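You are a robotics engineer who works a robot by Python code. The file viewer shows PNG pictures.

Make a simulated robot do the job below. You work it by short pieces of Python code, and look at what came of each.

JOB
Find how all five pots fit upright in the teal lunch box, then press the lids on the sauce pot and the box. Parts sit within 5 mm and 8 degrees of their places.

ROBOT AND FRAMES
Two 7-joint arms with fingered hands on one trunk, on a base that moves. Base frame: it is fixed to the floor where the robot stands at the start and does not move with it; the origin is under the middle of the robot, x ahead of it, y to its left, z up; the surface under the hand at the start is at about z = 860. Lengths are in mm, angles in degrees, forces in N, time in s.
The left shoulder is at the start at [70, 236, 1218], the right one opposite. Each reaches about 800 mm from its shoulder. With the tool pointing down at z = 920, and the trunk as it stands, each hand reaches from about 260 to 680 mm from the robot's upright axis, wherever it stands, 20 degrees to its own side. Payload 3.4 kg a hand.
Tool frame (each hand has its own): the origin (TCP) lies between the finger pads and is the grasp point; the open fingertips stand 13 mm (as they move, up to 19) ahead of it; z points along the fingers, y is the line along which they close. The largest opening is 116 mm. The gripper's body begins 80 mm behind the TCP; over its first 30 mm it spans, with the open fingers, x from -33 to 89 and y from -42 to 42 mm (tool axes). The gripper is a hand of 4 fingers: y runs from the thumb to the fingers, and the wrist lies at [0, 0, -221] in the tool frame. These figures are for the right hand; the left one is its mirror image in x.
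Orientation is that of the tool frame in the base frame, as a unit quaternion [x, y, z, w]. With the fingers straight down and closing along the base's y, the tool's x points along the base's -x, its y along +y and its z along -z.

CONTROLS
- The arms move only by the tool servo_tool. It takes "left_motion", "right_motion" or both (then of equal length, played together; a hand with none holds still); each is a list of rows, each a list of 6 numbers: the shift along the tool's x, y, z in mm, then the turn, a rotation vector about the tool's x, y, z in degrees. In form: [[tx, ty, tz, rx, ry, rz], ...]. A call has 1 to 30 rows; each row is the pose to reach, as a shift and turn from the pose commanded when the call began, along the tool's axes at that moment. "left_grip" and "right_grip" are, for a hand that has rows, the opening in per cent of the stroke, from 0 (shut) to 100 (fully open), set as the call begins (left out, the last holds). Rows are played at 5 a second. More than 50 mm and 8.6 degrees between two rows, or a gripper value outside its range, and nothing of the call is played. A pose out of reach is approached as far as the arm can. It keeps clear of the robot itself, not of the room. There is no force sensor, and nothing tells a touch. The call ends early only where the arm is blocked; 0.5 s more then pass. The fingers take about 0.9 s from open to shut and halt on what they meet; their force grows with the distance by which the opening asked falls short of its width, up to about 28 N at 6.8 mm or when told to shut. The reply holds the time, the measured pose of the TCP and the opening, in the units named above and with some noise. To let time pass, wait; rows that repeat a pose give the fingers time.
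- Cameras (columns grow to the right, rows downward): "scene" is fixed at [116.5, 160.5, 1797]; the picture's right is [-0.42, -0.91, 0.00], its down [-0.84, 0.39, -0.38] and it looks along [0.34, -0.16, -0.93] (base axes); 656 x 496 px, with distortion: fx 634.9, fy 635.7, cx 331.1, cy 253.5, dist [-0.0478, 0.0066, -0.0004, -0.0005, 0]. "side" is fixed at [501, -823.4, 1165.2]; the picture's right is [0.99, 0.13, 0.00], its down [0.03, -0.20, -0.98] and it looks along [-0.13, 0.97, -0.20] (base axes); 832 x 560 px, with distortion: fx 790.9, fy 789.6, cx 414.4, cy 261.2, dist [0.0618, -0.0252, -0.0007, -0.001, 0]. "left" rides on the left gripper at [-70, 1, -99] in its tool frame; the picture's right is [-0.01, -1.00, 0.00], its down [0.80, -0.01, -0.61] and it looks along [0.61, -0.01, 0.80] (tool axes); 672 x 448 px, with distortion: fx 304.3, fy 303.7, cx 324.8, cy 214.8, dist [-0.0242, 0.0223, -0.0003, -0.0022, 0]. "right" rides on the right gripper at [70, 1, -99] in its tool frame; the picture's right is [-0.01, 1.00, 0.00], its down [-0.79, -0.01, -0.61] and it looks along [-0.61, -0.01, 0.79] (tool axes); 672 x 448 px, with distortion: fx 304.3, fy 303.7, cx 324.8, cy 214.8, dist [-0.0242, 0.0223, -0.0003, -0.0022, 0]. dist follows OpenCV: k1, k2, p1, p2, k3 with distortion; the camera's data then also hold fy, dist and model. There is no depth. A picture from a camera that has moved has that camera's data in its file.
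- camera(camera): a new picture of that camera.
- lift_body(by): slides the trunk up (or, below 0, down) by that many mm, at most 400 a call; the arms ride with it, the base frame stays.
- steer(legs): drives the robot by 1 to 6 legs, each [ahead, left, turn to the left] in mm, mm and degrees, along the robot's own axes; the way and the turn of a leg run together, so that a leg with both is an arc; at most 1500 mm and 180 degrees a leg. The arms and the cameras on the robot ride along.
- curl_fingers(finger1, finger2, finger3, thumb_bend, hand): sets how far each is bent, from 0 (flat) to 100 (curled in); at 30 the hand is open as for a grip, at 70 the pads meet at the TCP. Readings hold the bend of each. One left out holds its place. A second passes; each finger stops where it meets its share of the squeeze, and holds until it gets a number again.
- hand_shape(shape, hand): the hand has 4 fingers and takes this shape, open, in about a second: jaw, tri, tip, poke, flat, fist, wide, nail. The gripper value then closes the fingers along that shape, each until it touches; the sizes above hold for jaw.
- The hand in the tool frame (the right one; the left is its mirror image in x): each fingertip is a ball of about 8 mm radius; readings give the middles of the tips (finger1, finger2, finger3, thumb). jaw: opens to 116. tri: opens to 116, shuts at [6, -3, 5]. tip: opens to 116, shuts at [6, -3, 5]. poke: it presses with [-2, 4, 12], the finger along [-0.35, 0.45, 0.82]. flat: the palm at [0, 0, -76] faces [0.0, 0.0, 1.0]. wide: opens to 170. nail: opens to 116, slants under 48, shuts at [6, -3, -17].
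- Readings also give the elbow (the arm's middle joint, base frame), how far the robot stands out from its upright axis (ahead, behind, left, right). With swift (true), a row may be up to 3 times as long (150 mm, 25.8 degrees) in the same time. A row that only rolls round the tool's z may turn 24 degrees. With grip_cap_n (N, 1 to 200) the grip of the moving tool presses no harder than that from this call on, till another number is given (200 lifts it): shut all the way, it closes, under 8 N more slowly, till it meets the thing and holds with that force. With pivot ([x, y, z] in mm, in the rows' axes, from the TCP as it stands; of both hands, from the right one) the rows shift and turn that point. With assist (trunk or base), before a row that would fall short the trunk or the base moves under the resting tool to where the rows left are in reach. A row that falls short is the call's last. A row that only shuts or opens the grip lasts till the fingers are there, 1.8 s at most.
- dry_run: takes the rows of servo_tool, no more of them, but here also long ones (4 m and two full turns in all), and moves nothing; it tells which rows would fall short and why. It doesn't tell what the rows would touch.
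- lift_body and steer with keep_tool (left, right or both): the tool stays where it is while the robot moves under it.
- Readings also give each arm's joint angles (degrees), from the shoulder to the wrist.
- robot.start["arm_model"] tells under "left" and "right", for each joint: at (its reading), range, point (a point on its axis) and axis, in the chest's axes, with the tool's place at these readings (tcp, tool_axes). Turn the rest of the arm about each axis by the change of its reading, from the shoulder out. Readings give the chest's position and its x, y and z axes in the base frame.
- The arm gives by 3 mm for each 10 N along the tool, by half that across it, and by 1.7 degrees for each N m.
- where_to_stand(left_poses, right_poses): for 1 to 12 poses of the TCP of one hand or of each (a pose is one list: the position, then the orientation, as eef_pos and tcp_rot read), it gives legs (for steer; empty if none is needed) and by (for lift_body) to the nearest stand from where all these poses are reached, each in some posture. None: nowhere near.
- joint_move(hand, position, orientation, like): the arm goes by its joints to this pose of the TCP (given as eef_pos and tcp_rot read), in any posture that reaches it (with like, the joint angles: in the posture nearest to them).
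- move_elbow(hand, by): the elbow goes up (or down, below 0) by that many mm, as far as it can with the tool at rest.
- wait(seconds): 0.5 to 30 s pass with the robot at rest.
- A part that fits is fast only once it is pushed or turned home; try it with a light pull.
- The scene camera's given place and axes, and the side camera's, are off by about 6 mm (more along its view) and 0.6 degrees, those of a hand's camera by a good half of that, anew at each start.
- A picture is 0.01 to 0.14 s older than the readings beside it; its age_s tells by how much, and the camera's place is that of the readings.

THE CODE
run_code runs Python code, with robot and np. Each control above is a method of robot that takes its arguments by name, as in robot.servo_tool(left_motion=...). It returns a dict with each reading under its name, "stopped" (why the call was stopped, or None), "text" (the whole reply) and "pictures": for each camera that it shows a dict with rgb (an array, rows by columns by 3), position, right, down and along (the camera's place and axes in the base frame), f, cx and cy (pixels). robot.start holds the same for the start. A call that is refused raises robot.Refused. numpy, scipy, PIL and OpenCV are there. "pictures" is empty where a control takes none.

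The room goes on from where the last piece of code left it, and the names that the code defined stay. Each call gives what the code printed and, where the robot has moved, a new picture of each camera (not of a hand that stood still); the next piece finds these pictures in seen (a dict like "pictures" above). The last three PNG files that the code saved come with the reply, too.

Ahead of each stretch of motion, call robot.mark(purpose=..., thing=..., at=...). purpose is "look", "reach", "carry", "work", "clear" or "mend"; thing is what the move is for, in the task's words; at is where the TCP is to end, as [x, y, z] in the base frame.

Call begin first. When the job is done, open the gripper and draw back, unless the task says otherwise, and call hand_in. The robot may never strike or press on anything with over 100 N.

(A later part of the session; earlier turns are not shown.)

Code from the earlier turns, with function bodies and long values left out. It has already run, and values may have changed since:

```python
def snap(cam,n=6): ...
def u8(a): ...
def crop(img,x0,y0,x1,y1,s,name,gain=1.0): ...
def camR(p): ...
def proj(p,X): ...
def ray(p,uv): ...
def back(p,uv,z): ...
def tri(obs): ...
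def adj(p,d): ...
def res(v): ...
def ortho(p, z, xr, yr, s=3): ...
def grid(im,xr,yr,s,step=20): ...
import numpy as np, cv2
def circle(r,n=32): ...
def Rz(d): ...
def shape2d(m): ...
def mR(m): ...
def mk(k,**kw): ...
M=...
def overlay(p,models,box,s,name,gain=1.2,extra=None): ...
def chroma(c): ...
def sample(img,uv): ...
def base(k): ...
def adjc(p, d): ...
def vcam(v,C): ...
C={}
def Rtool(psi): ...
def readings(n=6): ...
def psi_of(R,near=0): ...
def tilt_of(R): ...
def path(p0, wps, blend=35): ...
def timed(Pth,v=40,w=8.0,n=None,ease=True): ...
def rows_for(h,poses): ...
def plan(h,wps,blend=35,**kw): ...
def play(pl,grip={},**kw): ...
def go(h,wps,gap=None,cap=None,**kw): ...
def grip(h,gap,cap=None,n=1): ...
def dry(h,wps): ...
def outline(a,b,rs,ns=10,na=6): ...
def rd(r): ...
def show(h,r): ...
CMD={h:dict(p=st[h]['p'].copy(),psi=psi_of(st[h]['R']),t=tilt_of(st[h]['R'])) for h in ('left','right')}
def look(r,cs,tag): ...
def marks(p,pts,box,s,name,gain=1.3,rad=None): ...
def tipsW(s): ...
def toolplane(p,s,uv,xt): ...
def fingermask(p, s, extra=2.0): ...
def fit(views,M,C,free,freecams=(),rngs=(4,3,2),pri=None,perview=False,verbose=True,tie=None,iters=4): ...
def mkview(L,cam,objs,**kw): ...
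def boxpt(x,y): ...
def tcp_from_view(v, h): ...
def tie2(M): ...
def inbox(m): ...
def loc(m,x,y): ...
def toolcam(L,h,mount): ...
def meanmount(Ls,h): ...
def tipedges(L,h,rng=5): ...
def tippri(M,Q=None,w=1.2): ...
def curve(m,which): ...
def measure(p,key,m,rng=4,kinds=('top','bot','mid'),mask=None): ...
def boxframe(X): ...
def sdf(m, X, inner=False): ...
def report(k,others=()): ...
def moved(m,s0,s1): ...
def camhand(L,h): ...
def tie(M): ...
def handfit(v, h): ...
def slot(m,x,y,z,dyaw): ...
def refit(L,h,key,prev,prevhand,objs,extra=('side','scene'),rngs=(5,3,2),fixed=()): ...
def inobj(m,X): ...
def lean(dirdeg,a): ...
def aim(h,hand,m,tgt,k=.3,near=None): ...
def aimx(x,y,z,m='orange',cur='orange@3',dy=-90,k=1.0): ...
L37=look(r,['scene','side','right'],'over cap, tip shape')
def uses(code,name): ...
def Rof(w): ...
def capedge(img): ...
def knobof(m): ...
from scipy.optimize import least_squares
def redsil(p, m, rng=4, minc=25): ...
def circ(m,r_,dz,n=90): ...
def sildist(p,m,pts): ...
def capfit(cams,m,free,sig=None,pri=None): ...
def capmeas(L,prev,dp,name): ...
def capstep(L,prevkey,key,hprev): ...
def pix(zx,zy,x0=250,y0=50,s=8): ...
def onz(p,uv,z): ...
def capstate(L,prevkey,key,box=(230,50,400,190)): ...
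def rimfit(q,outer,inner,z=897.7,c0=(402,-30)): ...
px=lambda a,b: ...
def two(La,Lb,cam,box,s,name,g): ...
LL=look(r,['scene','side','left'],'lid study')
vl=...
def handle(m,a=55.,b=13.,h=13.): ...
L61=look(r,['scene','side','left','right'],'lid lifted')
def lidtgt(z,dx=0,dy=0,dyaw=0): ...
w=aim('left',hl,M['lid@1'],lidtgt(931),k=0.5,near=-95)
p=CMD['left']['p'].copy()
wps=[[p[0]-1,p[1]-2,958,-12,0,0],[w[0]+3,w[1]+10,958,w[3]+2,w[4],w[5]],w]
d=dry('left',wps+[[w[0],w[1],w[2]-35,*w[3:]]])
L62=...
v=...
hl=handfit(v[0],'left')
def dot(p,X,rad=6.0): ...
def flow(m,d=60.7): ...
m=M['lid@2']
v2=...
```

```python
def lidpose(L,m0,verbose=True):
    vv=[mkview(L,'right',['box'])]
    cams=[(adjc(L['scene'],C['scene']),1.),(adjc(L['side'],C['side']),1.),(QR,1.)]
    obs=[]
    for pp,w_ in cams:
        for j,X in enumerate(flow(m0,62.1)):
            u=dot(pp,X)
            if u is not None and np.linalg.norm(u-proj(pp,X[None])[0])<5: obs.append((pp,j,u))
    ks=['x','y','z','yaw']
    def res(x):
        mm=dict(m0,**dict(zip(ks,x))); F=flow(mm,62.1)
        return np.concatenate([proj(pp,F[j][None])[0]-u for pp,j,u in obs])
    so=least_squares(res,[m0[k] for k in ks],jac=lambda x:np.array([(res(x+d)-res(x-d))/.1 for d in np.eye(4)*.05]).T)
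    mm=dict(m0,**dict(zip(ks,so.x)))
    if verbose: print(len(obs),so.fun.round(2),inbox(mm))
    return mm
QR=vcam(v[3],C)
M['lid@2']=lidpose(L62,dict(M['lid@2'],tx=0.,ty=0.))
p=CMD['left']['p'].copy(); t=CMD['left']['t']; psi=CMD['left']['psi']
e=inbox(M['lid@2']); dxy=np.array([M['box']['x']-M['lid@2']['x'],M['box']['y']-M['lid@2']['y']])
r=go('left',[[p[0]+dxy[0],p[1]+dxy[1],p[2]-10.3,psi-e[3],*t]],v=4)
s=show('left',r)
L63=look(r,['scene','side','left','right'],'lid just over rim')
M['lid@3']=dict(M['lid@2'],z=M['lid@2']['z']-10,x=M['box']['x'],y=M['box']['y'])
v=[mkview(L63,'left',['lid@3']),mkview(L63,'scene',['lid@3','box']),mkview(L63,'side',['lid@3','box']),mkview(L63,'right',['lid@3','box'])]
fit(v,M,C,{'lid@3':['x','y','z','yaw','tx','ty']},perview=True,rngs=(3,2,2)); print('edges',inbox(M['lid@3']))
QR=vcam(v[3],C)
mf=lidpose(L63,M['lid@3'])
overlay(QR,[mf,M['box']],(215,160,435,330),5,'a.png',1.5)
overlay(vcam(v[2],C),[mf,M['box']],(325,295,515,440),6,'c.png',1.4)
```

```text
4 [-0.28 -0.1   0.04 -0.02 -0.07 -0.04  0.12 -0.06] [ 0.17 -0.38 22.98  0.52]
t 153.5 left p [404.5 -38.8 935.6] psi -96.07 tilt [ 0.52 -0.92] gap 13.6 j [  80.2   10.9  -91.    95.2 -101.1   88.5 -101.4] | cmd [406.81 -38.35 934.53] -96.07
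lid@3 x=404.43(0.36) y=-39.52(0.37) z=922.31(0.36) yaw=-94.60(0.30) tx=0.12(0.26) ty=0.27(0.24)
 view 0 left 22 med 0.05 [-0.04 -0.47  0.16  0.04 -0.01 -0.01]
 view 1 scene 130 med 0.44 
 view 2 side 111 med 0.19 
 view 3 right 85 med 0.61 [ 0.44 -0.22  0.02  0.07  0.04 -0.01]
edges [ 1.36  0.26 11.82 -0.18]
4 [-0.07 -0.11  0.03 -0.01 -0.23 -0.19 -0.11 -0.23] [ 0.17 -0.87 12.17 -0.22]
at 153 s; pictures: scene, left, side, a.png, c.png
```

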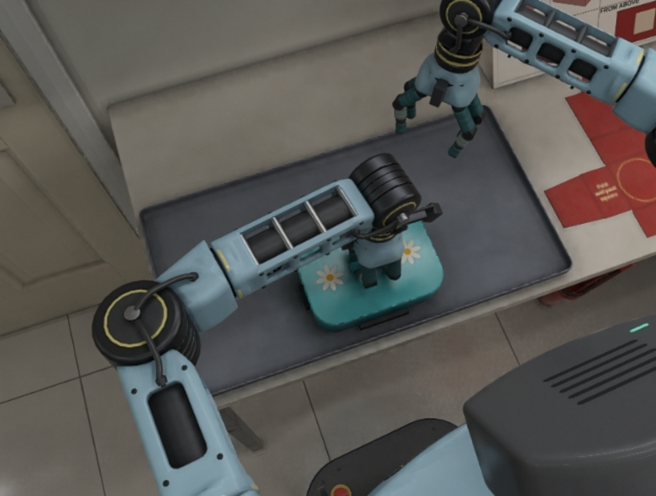

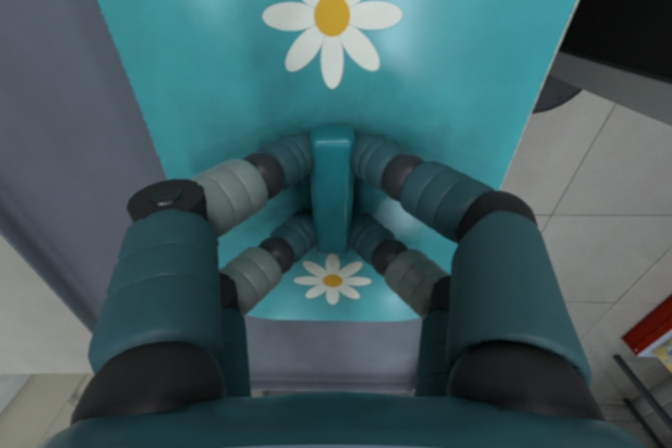

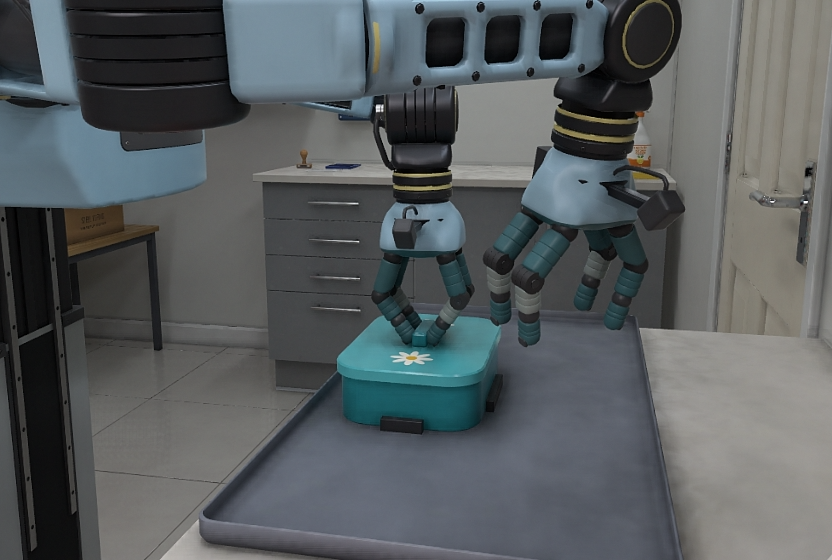

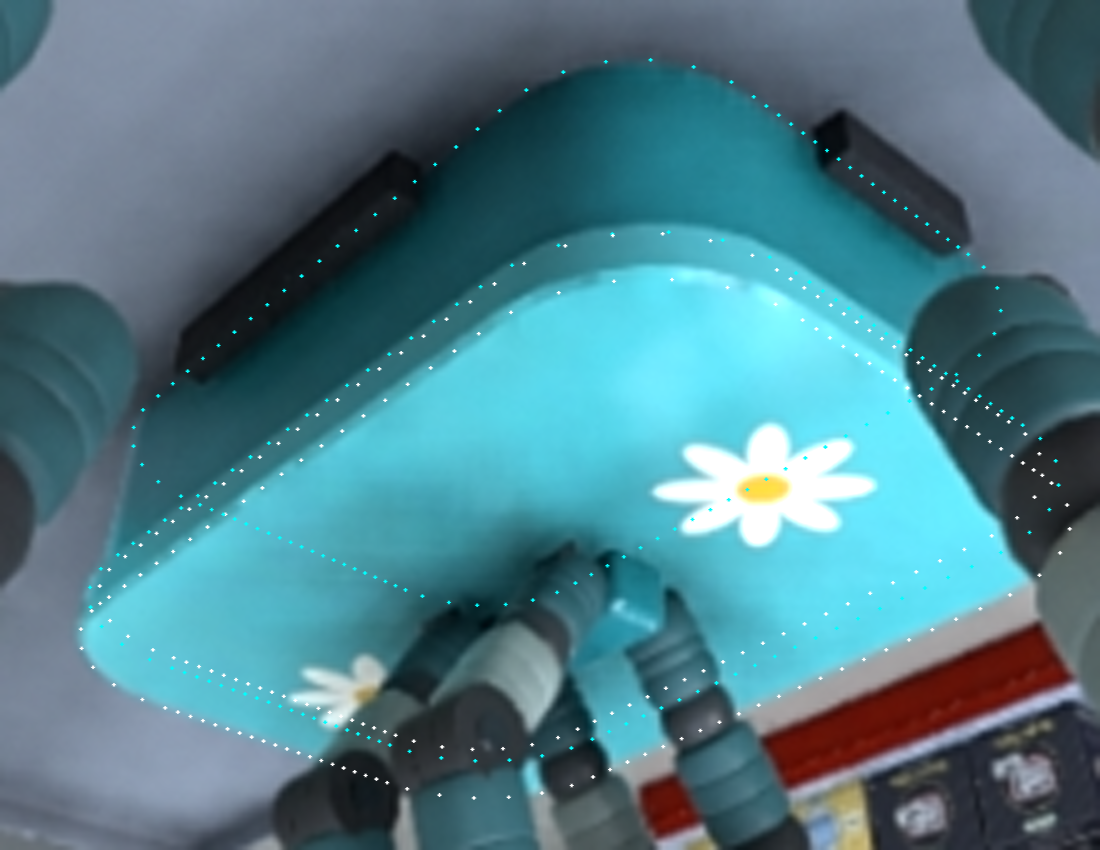

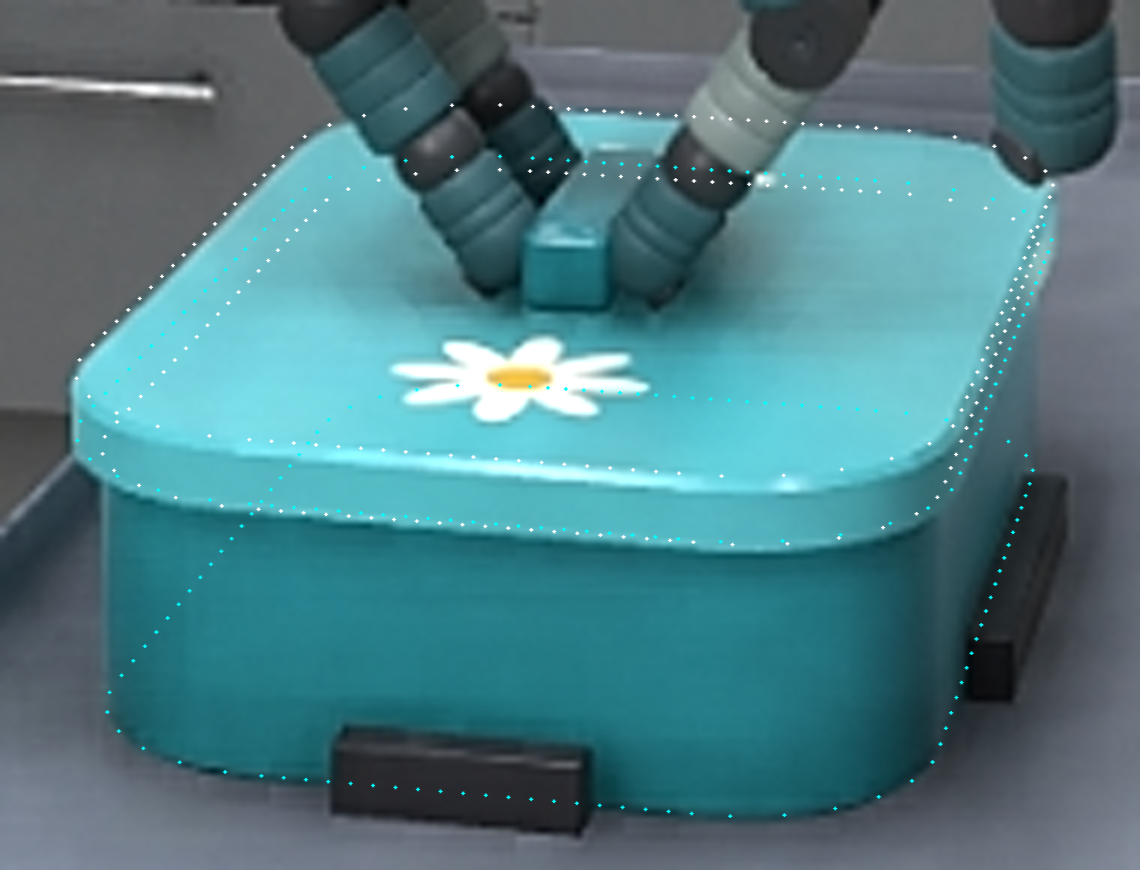

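```python
p=CMD['left']['p'].copy(); t=CMD['left']['t']; psi=CMD['left']['psi']
r=go('left',[[p[0]+0.5,p[1]+0.4,p[2]-10.5,psi+0.15,*t]],v=2.5)
s=show('left',r); print(s['tips'],r['stopped'])
L64=look(r,['scene','side','left','right'],'lid on')
dz=s['p'][2]-L63['r']['left']['p'][2]
M['lid@4']=dict(mf,z=mf['z']+dz,x=M['box']['x'],y=M['box']['y'])
v=[mkview(L64,'left',['lid@4']),mkview(L64,'scene',['lid@4','box']),mkview(L64,'side',['lid@4','box']),mkview(L64,'right',['lid@4','box'])]
fit(v,M,C,{'lid@4':['x','y','z','yaw','tx','ty']},perview=True,rngs=(3,2,2)); print('edges',inbox(M['lid@4']))
mf=lidpose(L64,M['lid@4'])
overlay(QR,[mf],(215,160,435,330),5,'a.png',1.5)
overlay(vcam(v[2],C),[mf],(325,295,515,440),6,'c.png',1.4)
```

```text
t 154.8 left p [405.  -37.8 927.1] psi -95.99 tilt [ 0.41 -1.48] gap 13.7 j [  79.5   10.8  -91.8   94.8 -102.3   87.4 -101.4] | cmd [407.31 -37.95 924.03] -95.92
[[-19.2  13.    4.2]
 [ 19.3  11.7   5. ]
 [ 18.2 -13.9   4.4]
 [-18.6 -12.6   2.6]] None
lid@4 x=404.66(0.35) y=-39.54(0.33) z=913.18(0.33) yaw=-94.80(0.26) tx=0.28(0.25) ty=-0.33(0.23)
 view 0 left 31 med 0.07 [-1.19  0.23  0.38 -0.05 -0.06 -0.03]
 view 1 scene 122 med 0.77 
 view 2 side 113 med 0.25 
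 view 3 right 86 med 0.20 [ 0.13 -0.7  -0.15  0.07  0.05  0.02]
edges [ 1.36  0.49  2.69 -0.38]
3 [-0.19 -0.08  0.1  -0.04 -0.1   0.02] [ 0.   -0.03  3.68  0.06]
at 155 s; pictures: scene, left, side, a.png, c.png
```

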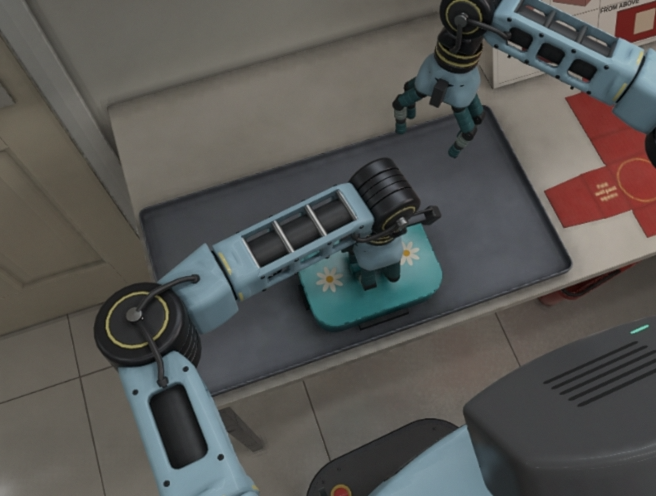

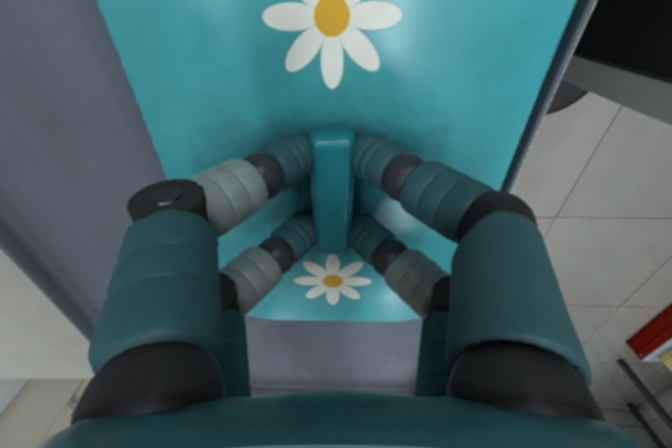

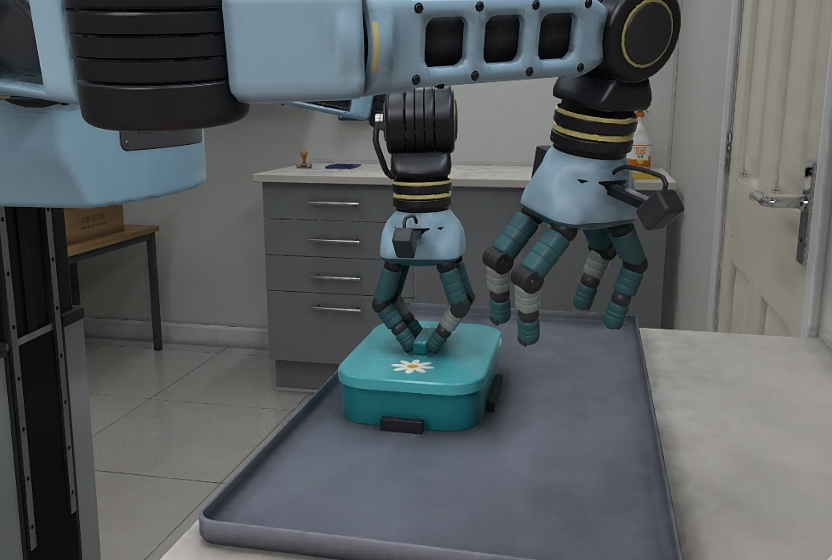

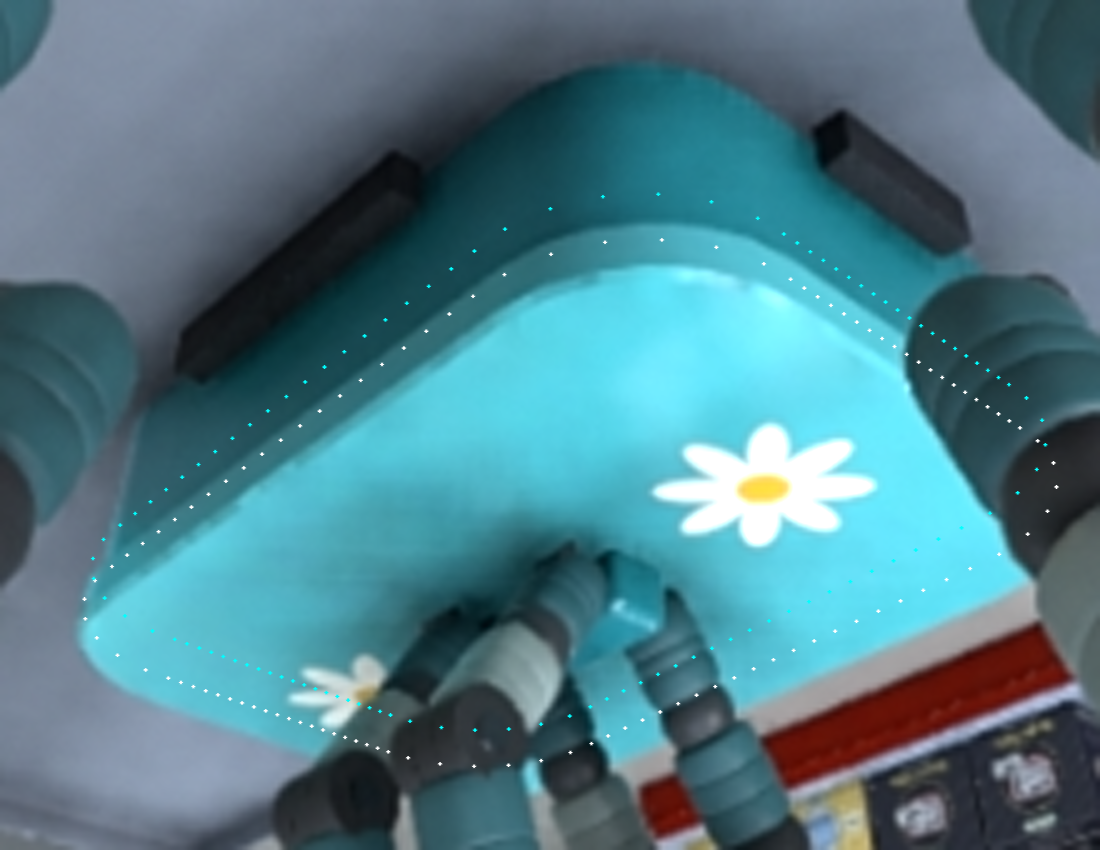

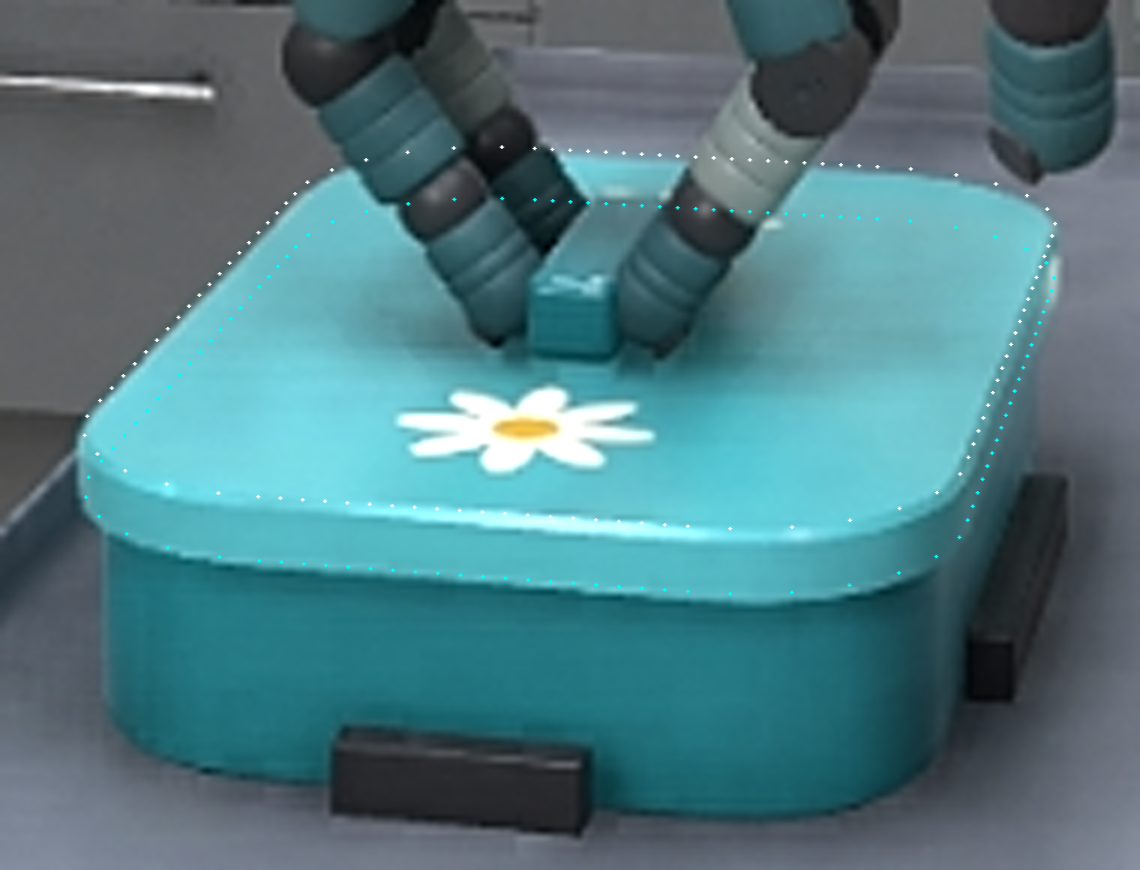

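```python
p=CMD['left']['p'].copy(); t=CMD['left']['t']; psi=CMD['left']['psi']; zc=p[2]
robot.mark(purpose='work',thing='lunch box lid',at=[404.5,-38.,926.])
r=go('left',[[p[0],p[1],p[2]-11,psi,*t]],v=2.5)
s=show('left',r); print(s['tips'],r['stopped'])
L65=look(r,['scene','side','left','right'],'lid pressed')
def rightcam(L):
    vv=[mkview(L,'right',['box'])]
    q_=dict(QR); q_['rgb']=L['right']['rgb']; return q_
QR=rightcam(L65)
mf5=lidpose(L65,mf)
two(L64,L65,'side',(325,345,515,440),6,'c.png',1.4)
overlay(QR,[mf5],(215,160,435,330),5,'a.png',1.5)
```

```text
t 156.3 left p [405.1 -37.9 926.7] psi -95.99 tilt [ 0.56 -1.65] gap 14.0 j [  79.4   10.4  -92.    93.9 -102.4   87.3 -101.9] | cmd [407.31 -37.95 913.03] -95.92
[[-19.2  12.5   4.1]
 [ 19.1  12.4   4.7]
 [ 18.2 -13.9   4.4]
 [-18.6 -12.6   2.6]] None
4 [-0.33 -0.18  0.13 -0.05  0.14  0.53  0.22  0.56] [0.14 0.28 3.15 0.13]
at 156 s; pictures: scene, side, t.png, c.png, a.png
```

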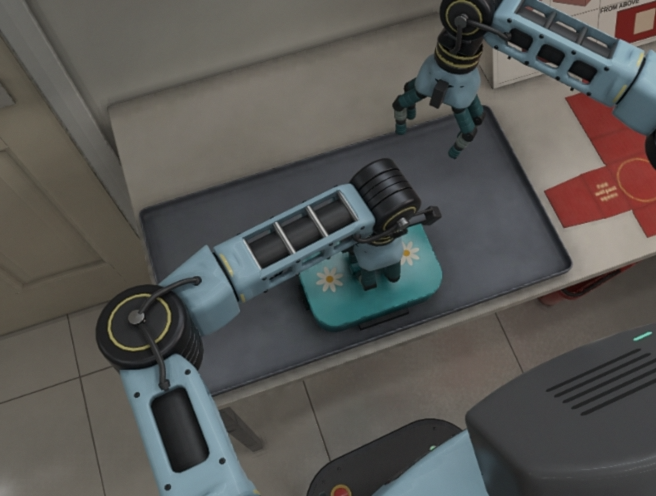

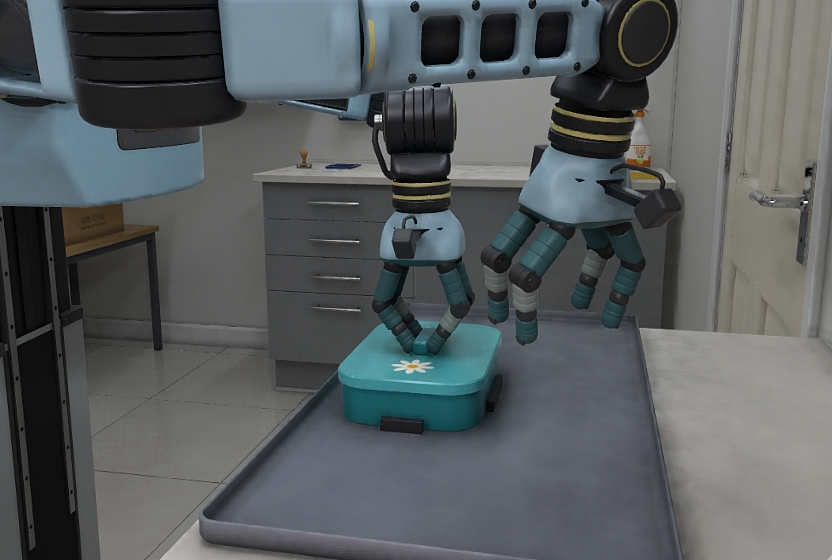

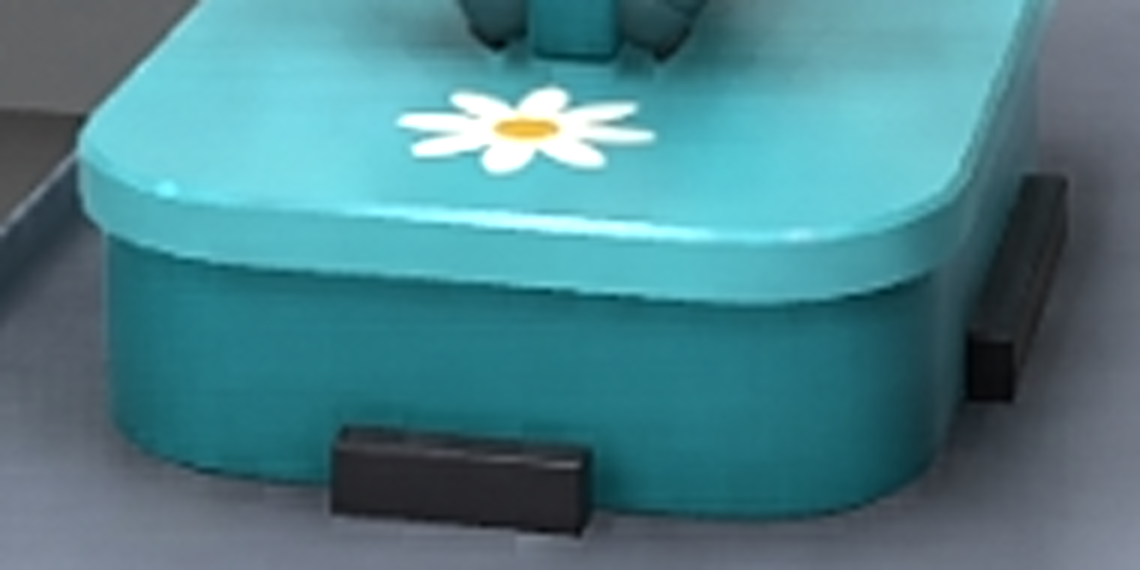

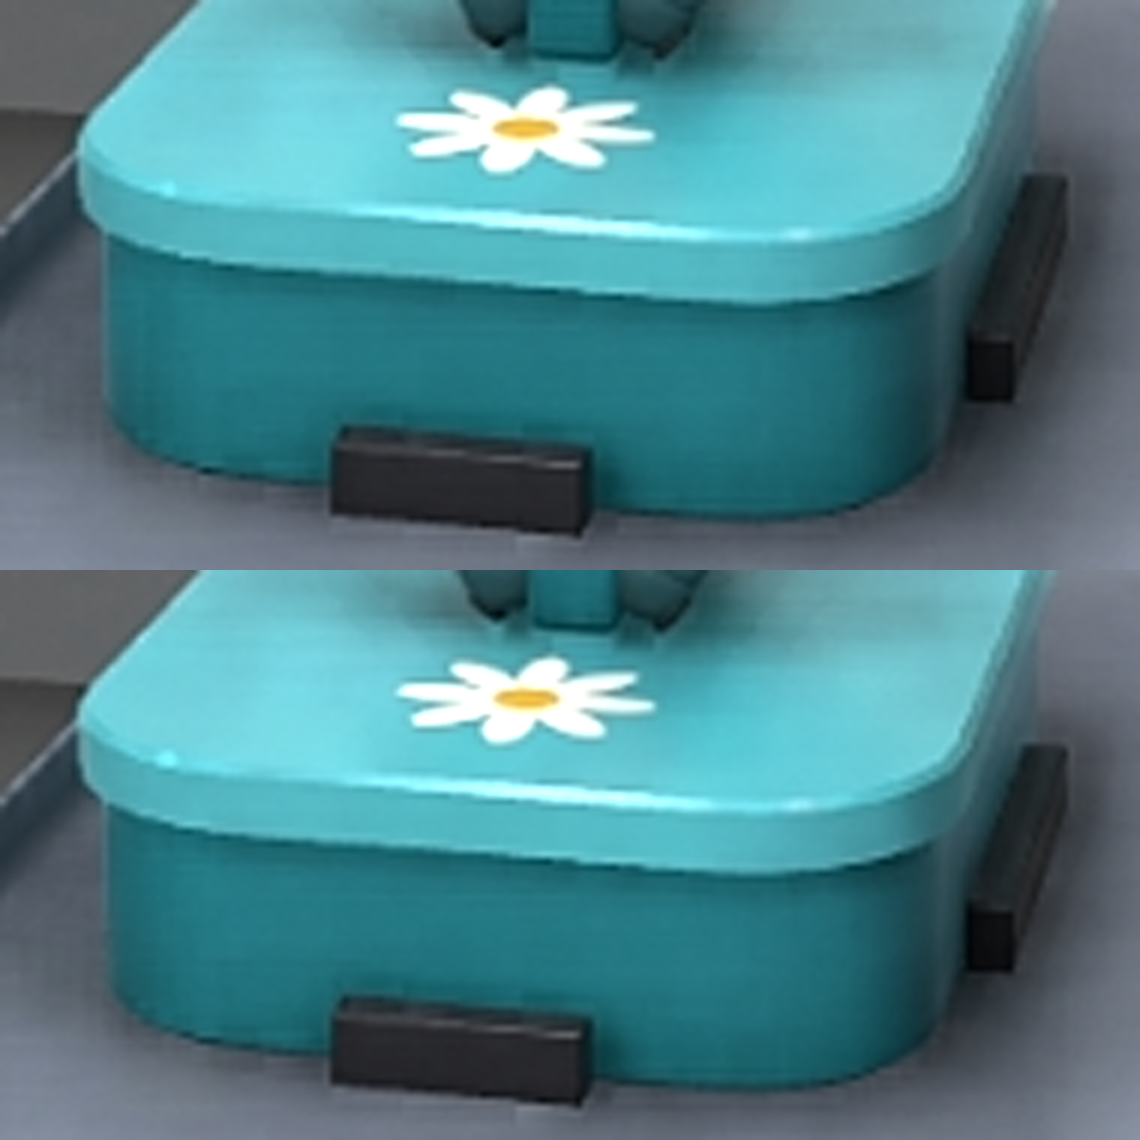

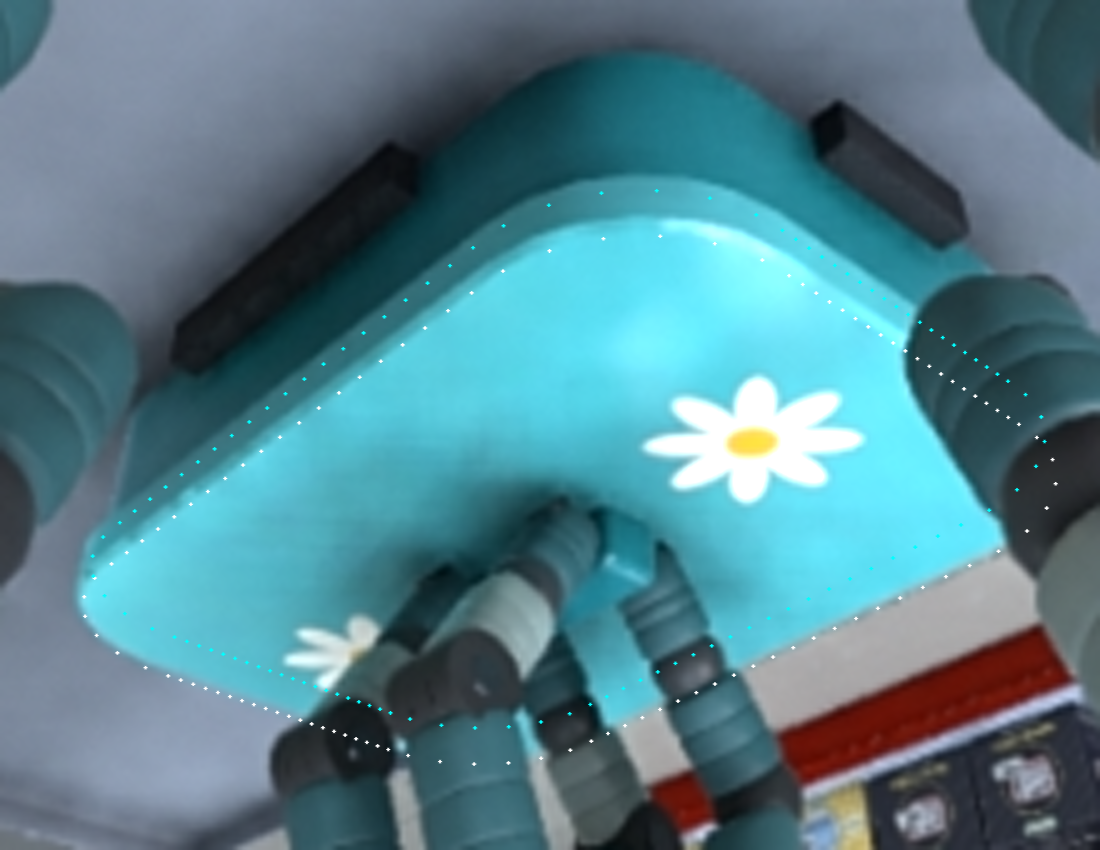

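```python
p=CMD['left']['p'].copy()
r=go('left',[[p[0],p[1],925.5,psi,*t],[p[0]-0.3,p[1],931.0,psi,*t]],v=4,blend=0.3)
s=show('left',r); print(s['tips'],r['stopped'])
L66=look(r,['scene','side','left','right'],'lid light pull')
two(L64,L66,'side',(325,345,515,440),6,'c.png',1.4)
def colprof(L,x0,x1,y0=378,y1=436):
    a=L['side']['rgb'][y0:y1,x0:x1].astype(float).mean(1); return a
for x0 in (358,446):
    for Lx in (L64,L66):
        a=colprof(Lx,x0,x0+6); g=a[:,1]; te=a[:,1]-a[:,0]
        d=np.diff(g); i=np.argmin(d[:25]); sk=378+.5+np.average(np.arange(i-1,i+2),weights=-np.minimum(d[i-1:i+2],0))
        d=np.diff(te); i=35+np.argmin(d[35:-1]); bo=378+.5+np.average(np.arange(i-1,i+2),weights=-np.minimum(d[i-1:i+2],0))
        print(x0,Lx['tag'],'skirt %.2f bottom %.2f diff %.2f'%(sk,bo,bo-sk))
```

```text
t 158.2 left p [405.6 -38.5 930.5] psi -95.99 tilt [ 0.5  -1.24] gap 13.6 j [  79.8   10.9  -91.5   94.9 -101.7   87.7 -101.6] | cmd [407.01 -37.95 931.  ] -95.92
[[-19.6  13.    4.1]
 [ 18.5  11.6   4.6]
 [ 18.2 -13.9   4.4]
 [-18.6 -12.6   2.6]] None
358 lid on skirt 388.13 bottom 422.69 diff 34.57
358 lid light pull skirt 384.72 bottom 419.56 diff 34.84
446 lid on skirt 394.98 bottom 430.58 diff 35.60
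446 lid light pull skirt 392.50 bottom 428.55 diff 36.05
at 158 s; pictures: scene, left, side, t.png, c.png
```

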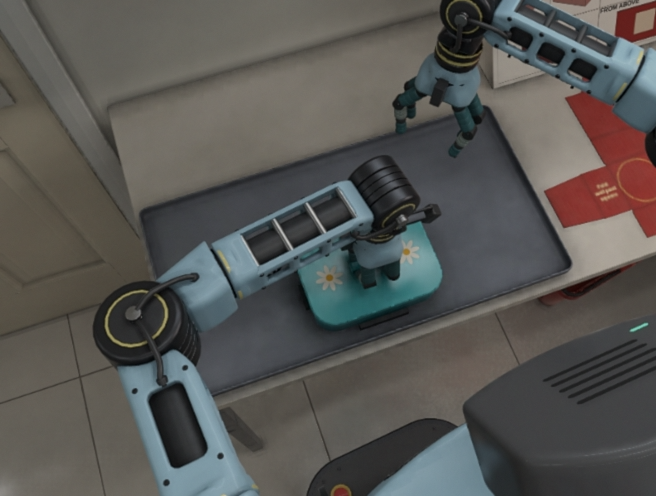

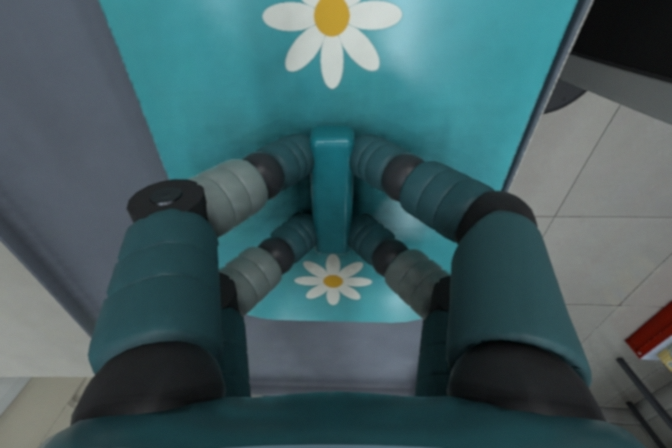

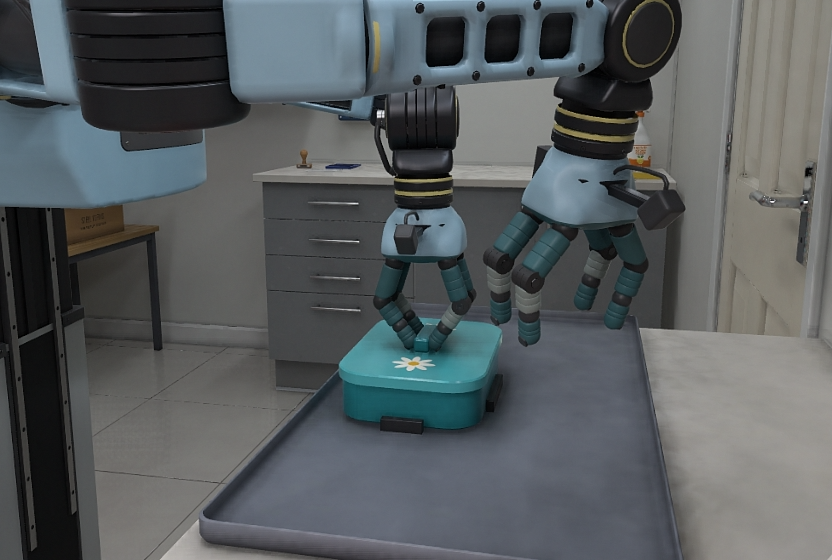

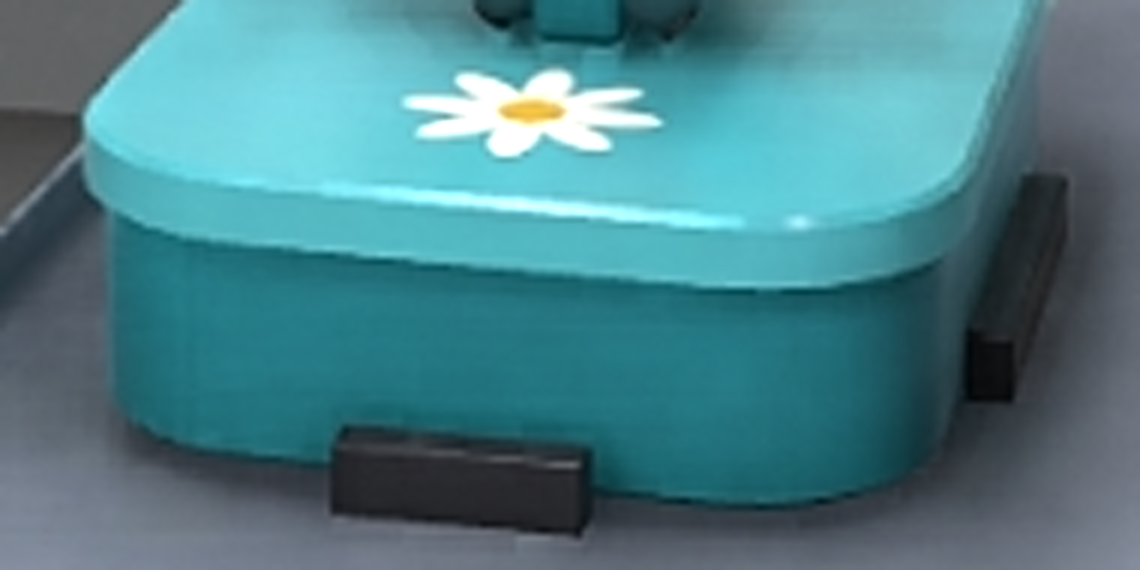

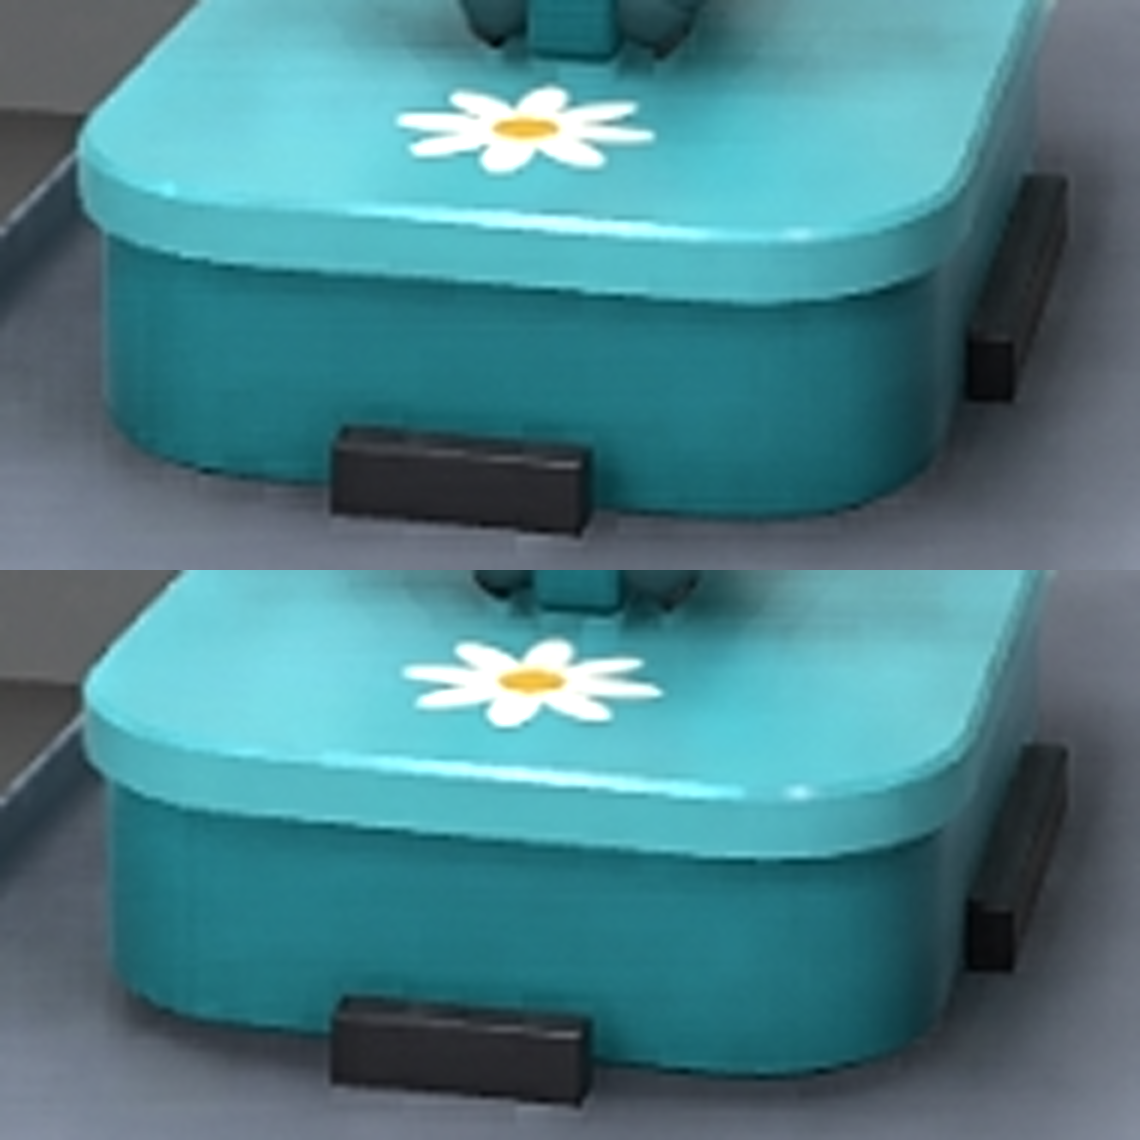

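```python
p=CMD['left']['p'].copy()
r=go('left',[[p[0],p[1],923.0,psi,*t]],v=3)
s=show('left',r)
robot.mark(purpose='clear',thing='lunch box lid',at=[440.,150.,1020.])
r=grip('left',34,n=1)
wps=[[p[0],p[1],975,psi,*t],[440,150,1020,-65,0,0]]
d=dry('left',wps)
r=go('left',wps,gap=60,blend=25)
s=show('left',r)
L67=look(r,['scene','side','left','right'],'final')
M['box@f']=dict(M['box']); M['lid@f']=dict(mf5,a=204.5,b=145.,z=913.3,tx=0.,ty=0.)
v=[mkview(L67,c,['lid@f']) for c in ('scene','side','right','left')]
fit(v,M,C,{'lid@f':['x','y','z','yaw','tx','ty']},perview=True,rngs=(3,2,2)); print('edges',inbox(M['lid@f']))
QR=vcam(v[2],C); mf=lidpose(L67,M['lid@f'])
two(L64,L67,'side',(325,345,515,440),6,'c.png',1.4)
crop(L67['scene']['rgb'],280,195,460,345,6,'b.png',1.3)
for x0 in (358,446):
    for Lx in (L64,L67):
        a=colprof(Lx,x0,x0+6); g=a[:,1]; te=a[:,1]-a[:,0]
        d=np.diff(g); i=np.argmin(d[:25]); sk=378+.5+np.average(np.arange(i-1,i+2),weights=-np.minimum(d[i-1:i+2],0))
        d=np.diff(te); i=35+np.argmin(d[35:-1]); bo=378+.5+np.average(np.arange(i-1,i+2),weights=-np.minimum(d[i-1:i+2],0))
        print(x0,Lx['tag'],'skirt %.2f bottom %.2f diff %.2f'%(sk,bo,bo-sk))
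```

```text
t 159.3 left p [406.3 -38.4 927.4] psi -95.99 tilt [ 0.41 -1.48] gap 13.6 j [  79.5   10.8  -91.9   94.8 -102.3   87.3 -101.5] | cmd [407.01 -37.95 923.  ] -95.92
every row is in reach
left fingertips at the last pose, as now bent (base frame): [[458.0, 138.0, 1020.0], [441.0, 172.0, 1021.0], [418.0, 161.0, 1020.0], [433.0, 128.0, 1021.0]]
t 163.6 left p [ 438.9  151.5 1019.6] psi -64.93 tilt [-0.19  0.12] gap 59.5 j [ 85.4  45.8 -81.1 110.6 -91.   96.1 -90.4] | cmd [ 440.  150. 1020.] -65.00
lid@f x=404.50(0.29) y=-39.21(0.29) z=912.34(0.25) yaw=-95.03(0.25) tx=0.50(0.18) ty=-0.23(0.27)
 view 0 scene 102 med 0.35 
 view 1 side 55 med 0.16 
 view 2 right 51 med 0.09 [-0.12 -0.26  0.04  0.02 -0.01 -0.02]
 view 3 left 10 med 0.68 [ 0.03 -0.05 -0.08  0.01  0.01 -0.  ]
edges [ 1.04  0.31  1.85 -0.61]
5 [-0.06  0.07 -0.07 -0.16 -0.04  0.25  0.07 -0.25 -0.05  0.57] [ 0.35  0.42  3.66 -0.46]
358 lid on skirt 388.13 bottom 422.69 diff 34.57
358 final skirt 388.22 bottom 423.48 diff 35.27
446 lid on skirt 394.98 bottom 430.58 diff 35.60
446 final skirt 395.13 bottom 431.38 diff 36.25
at 164 s; pictures: scene, left, side, t.png, c.png, b.png
```

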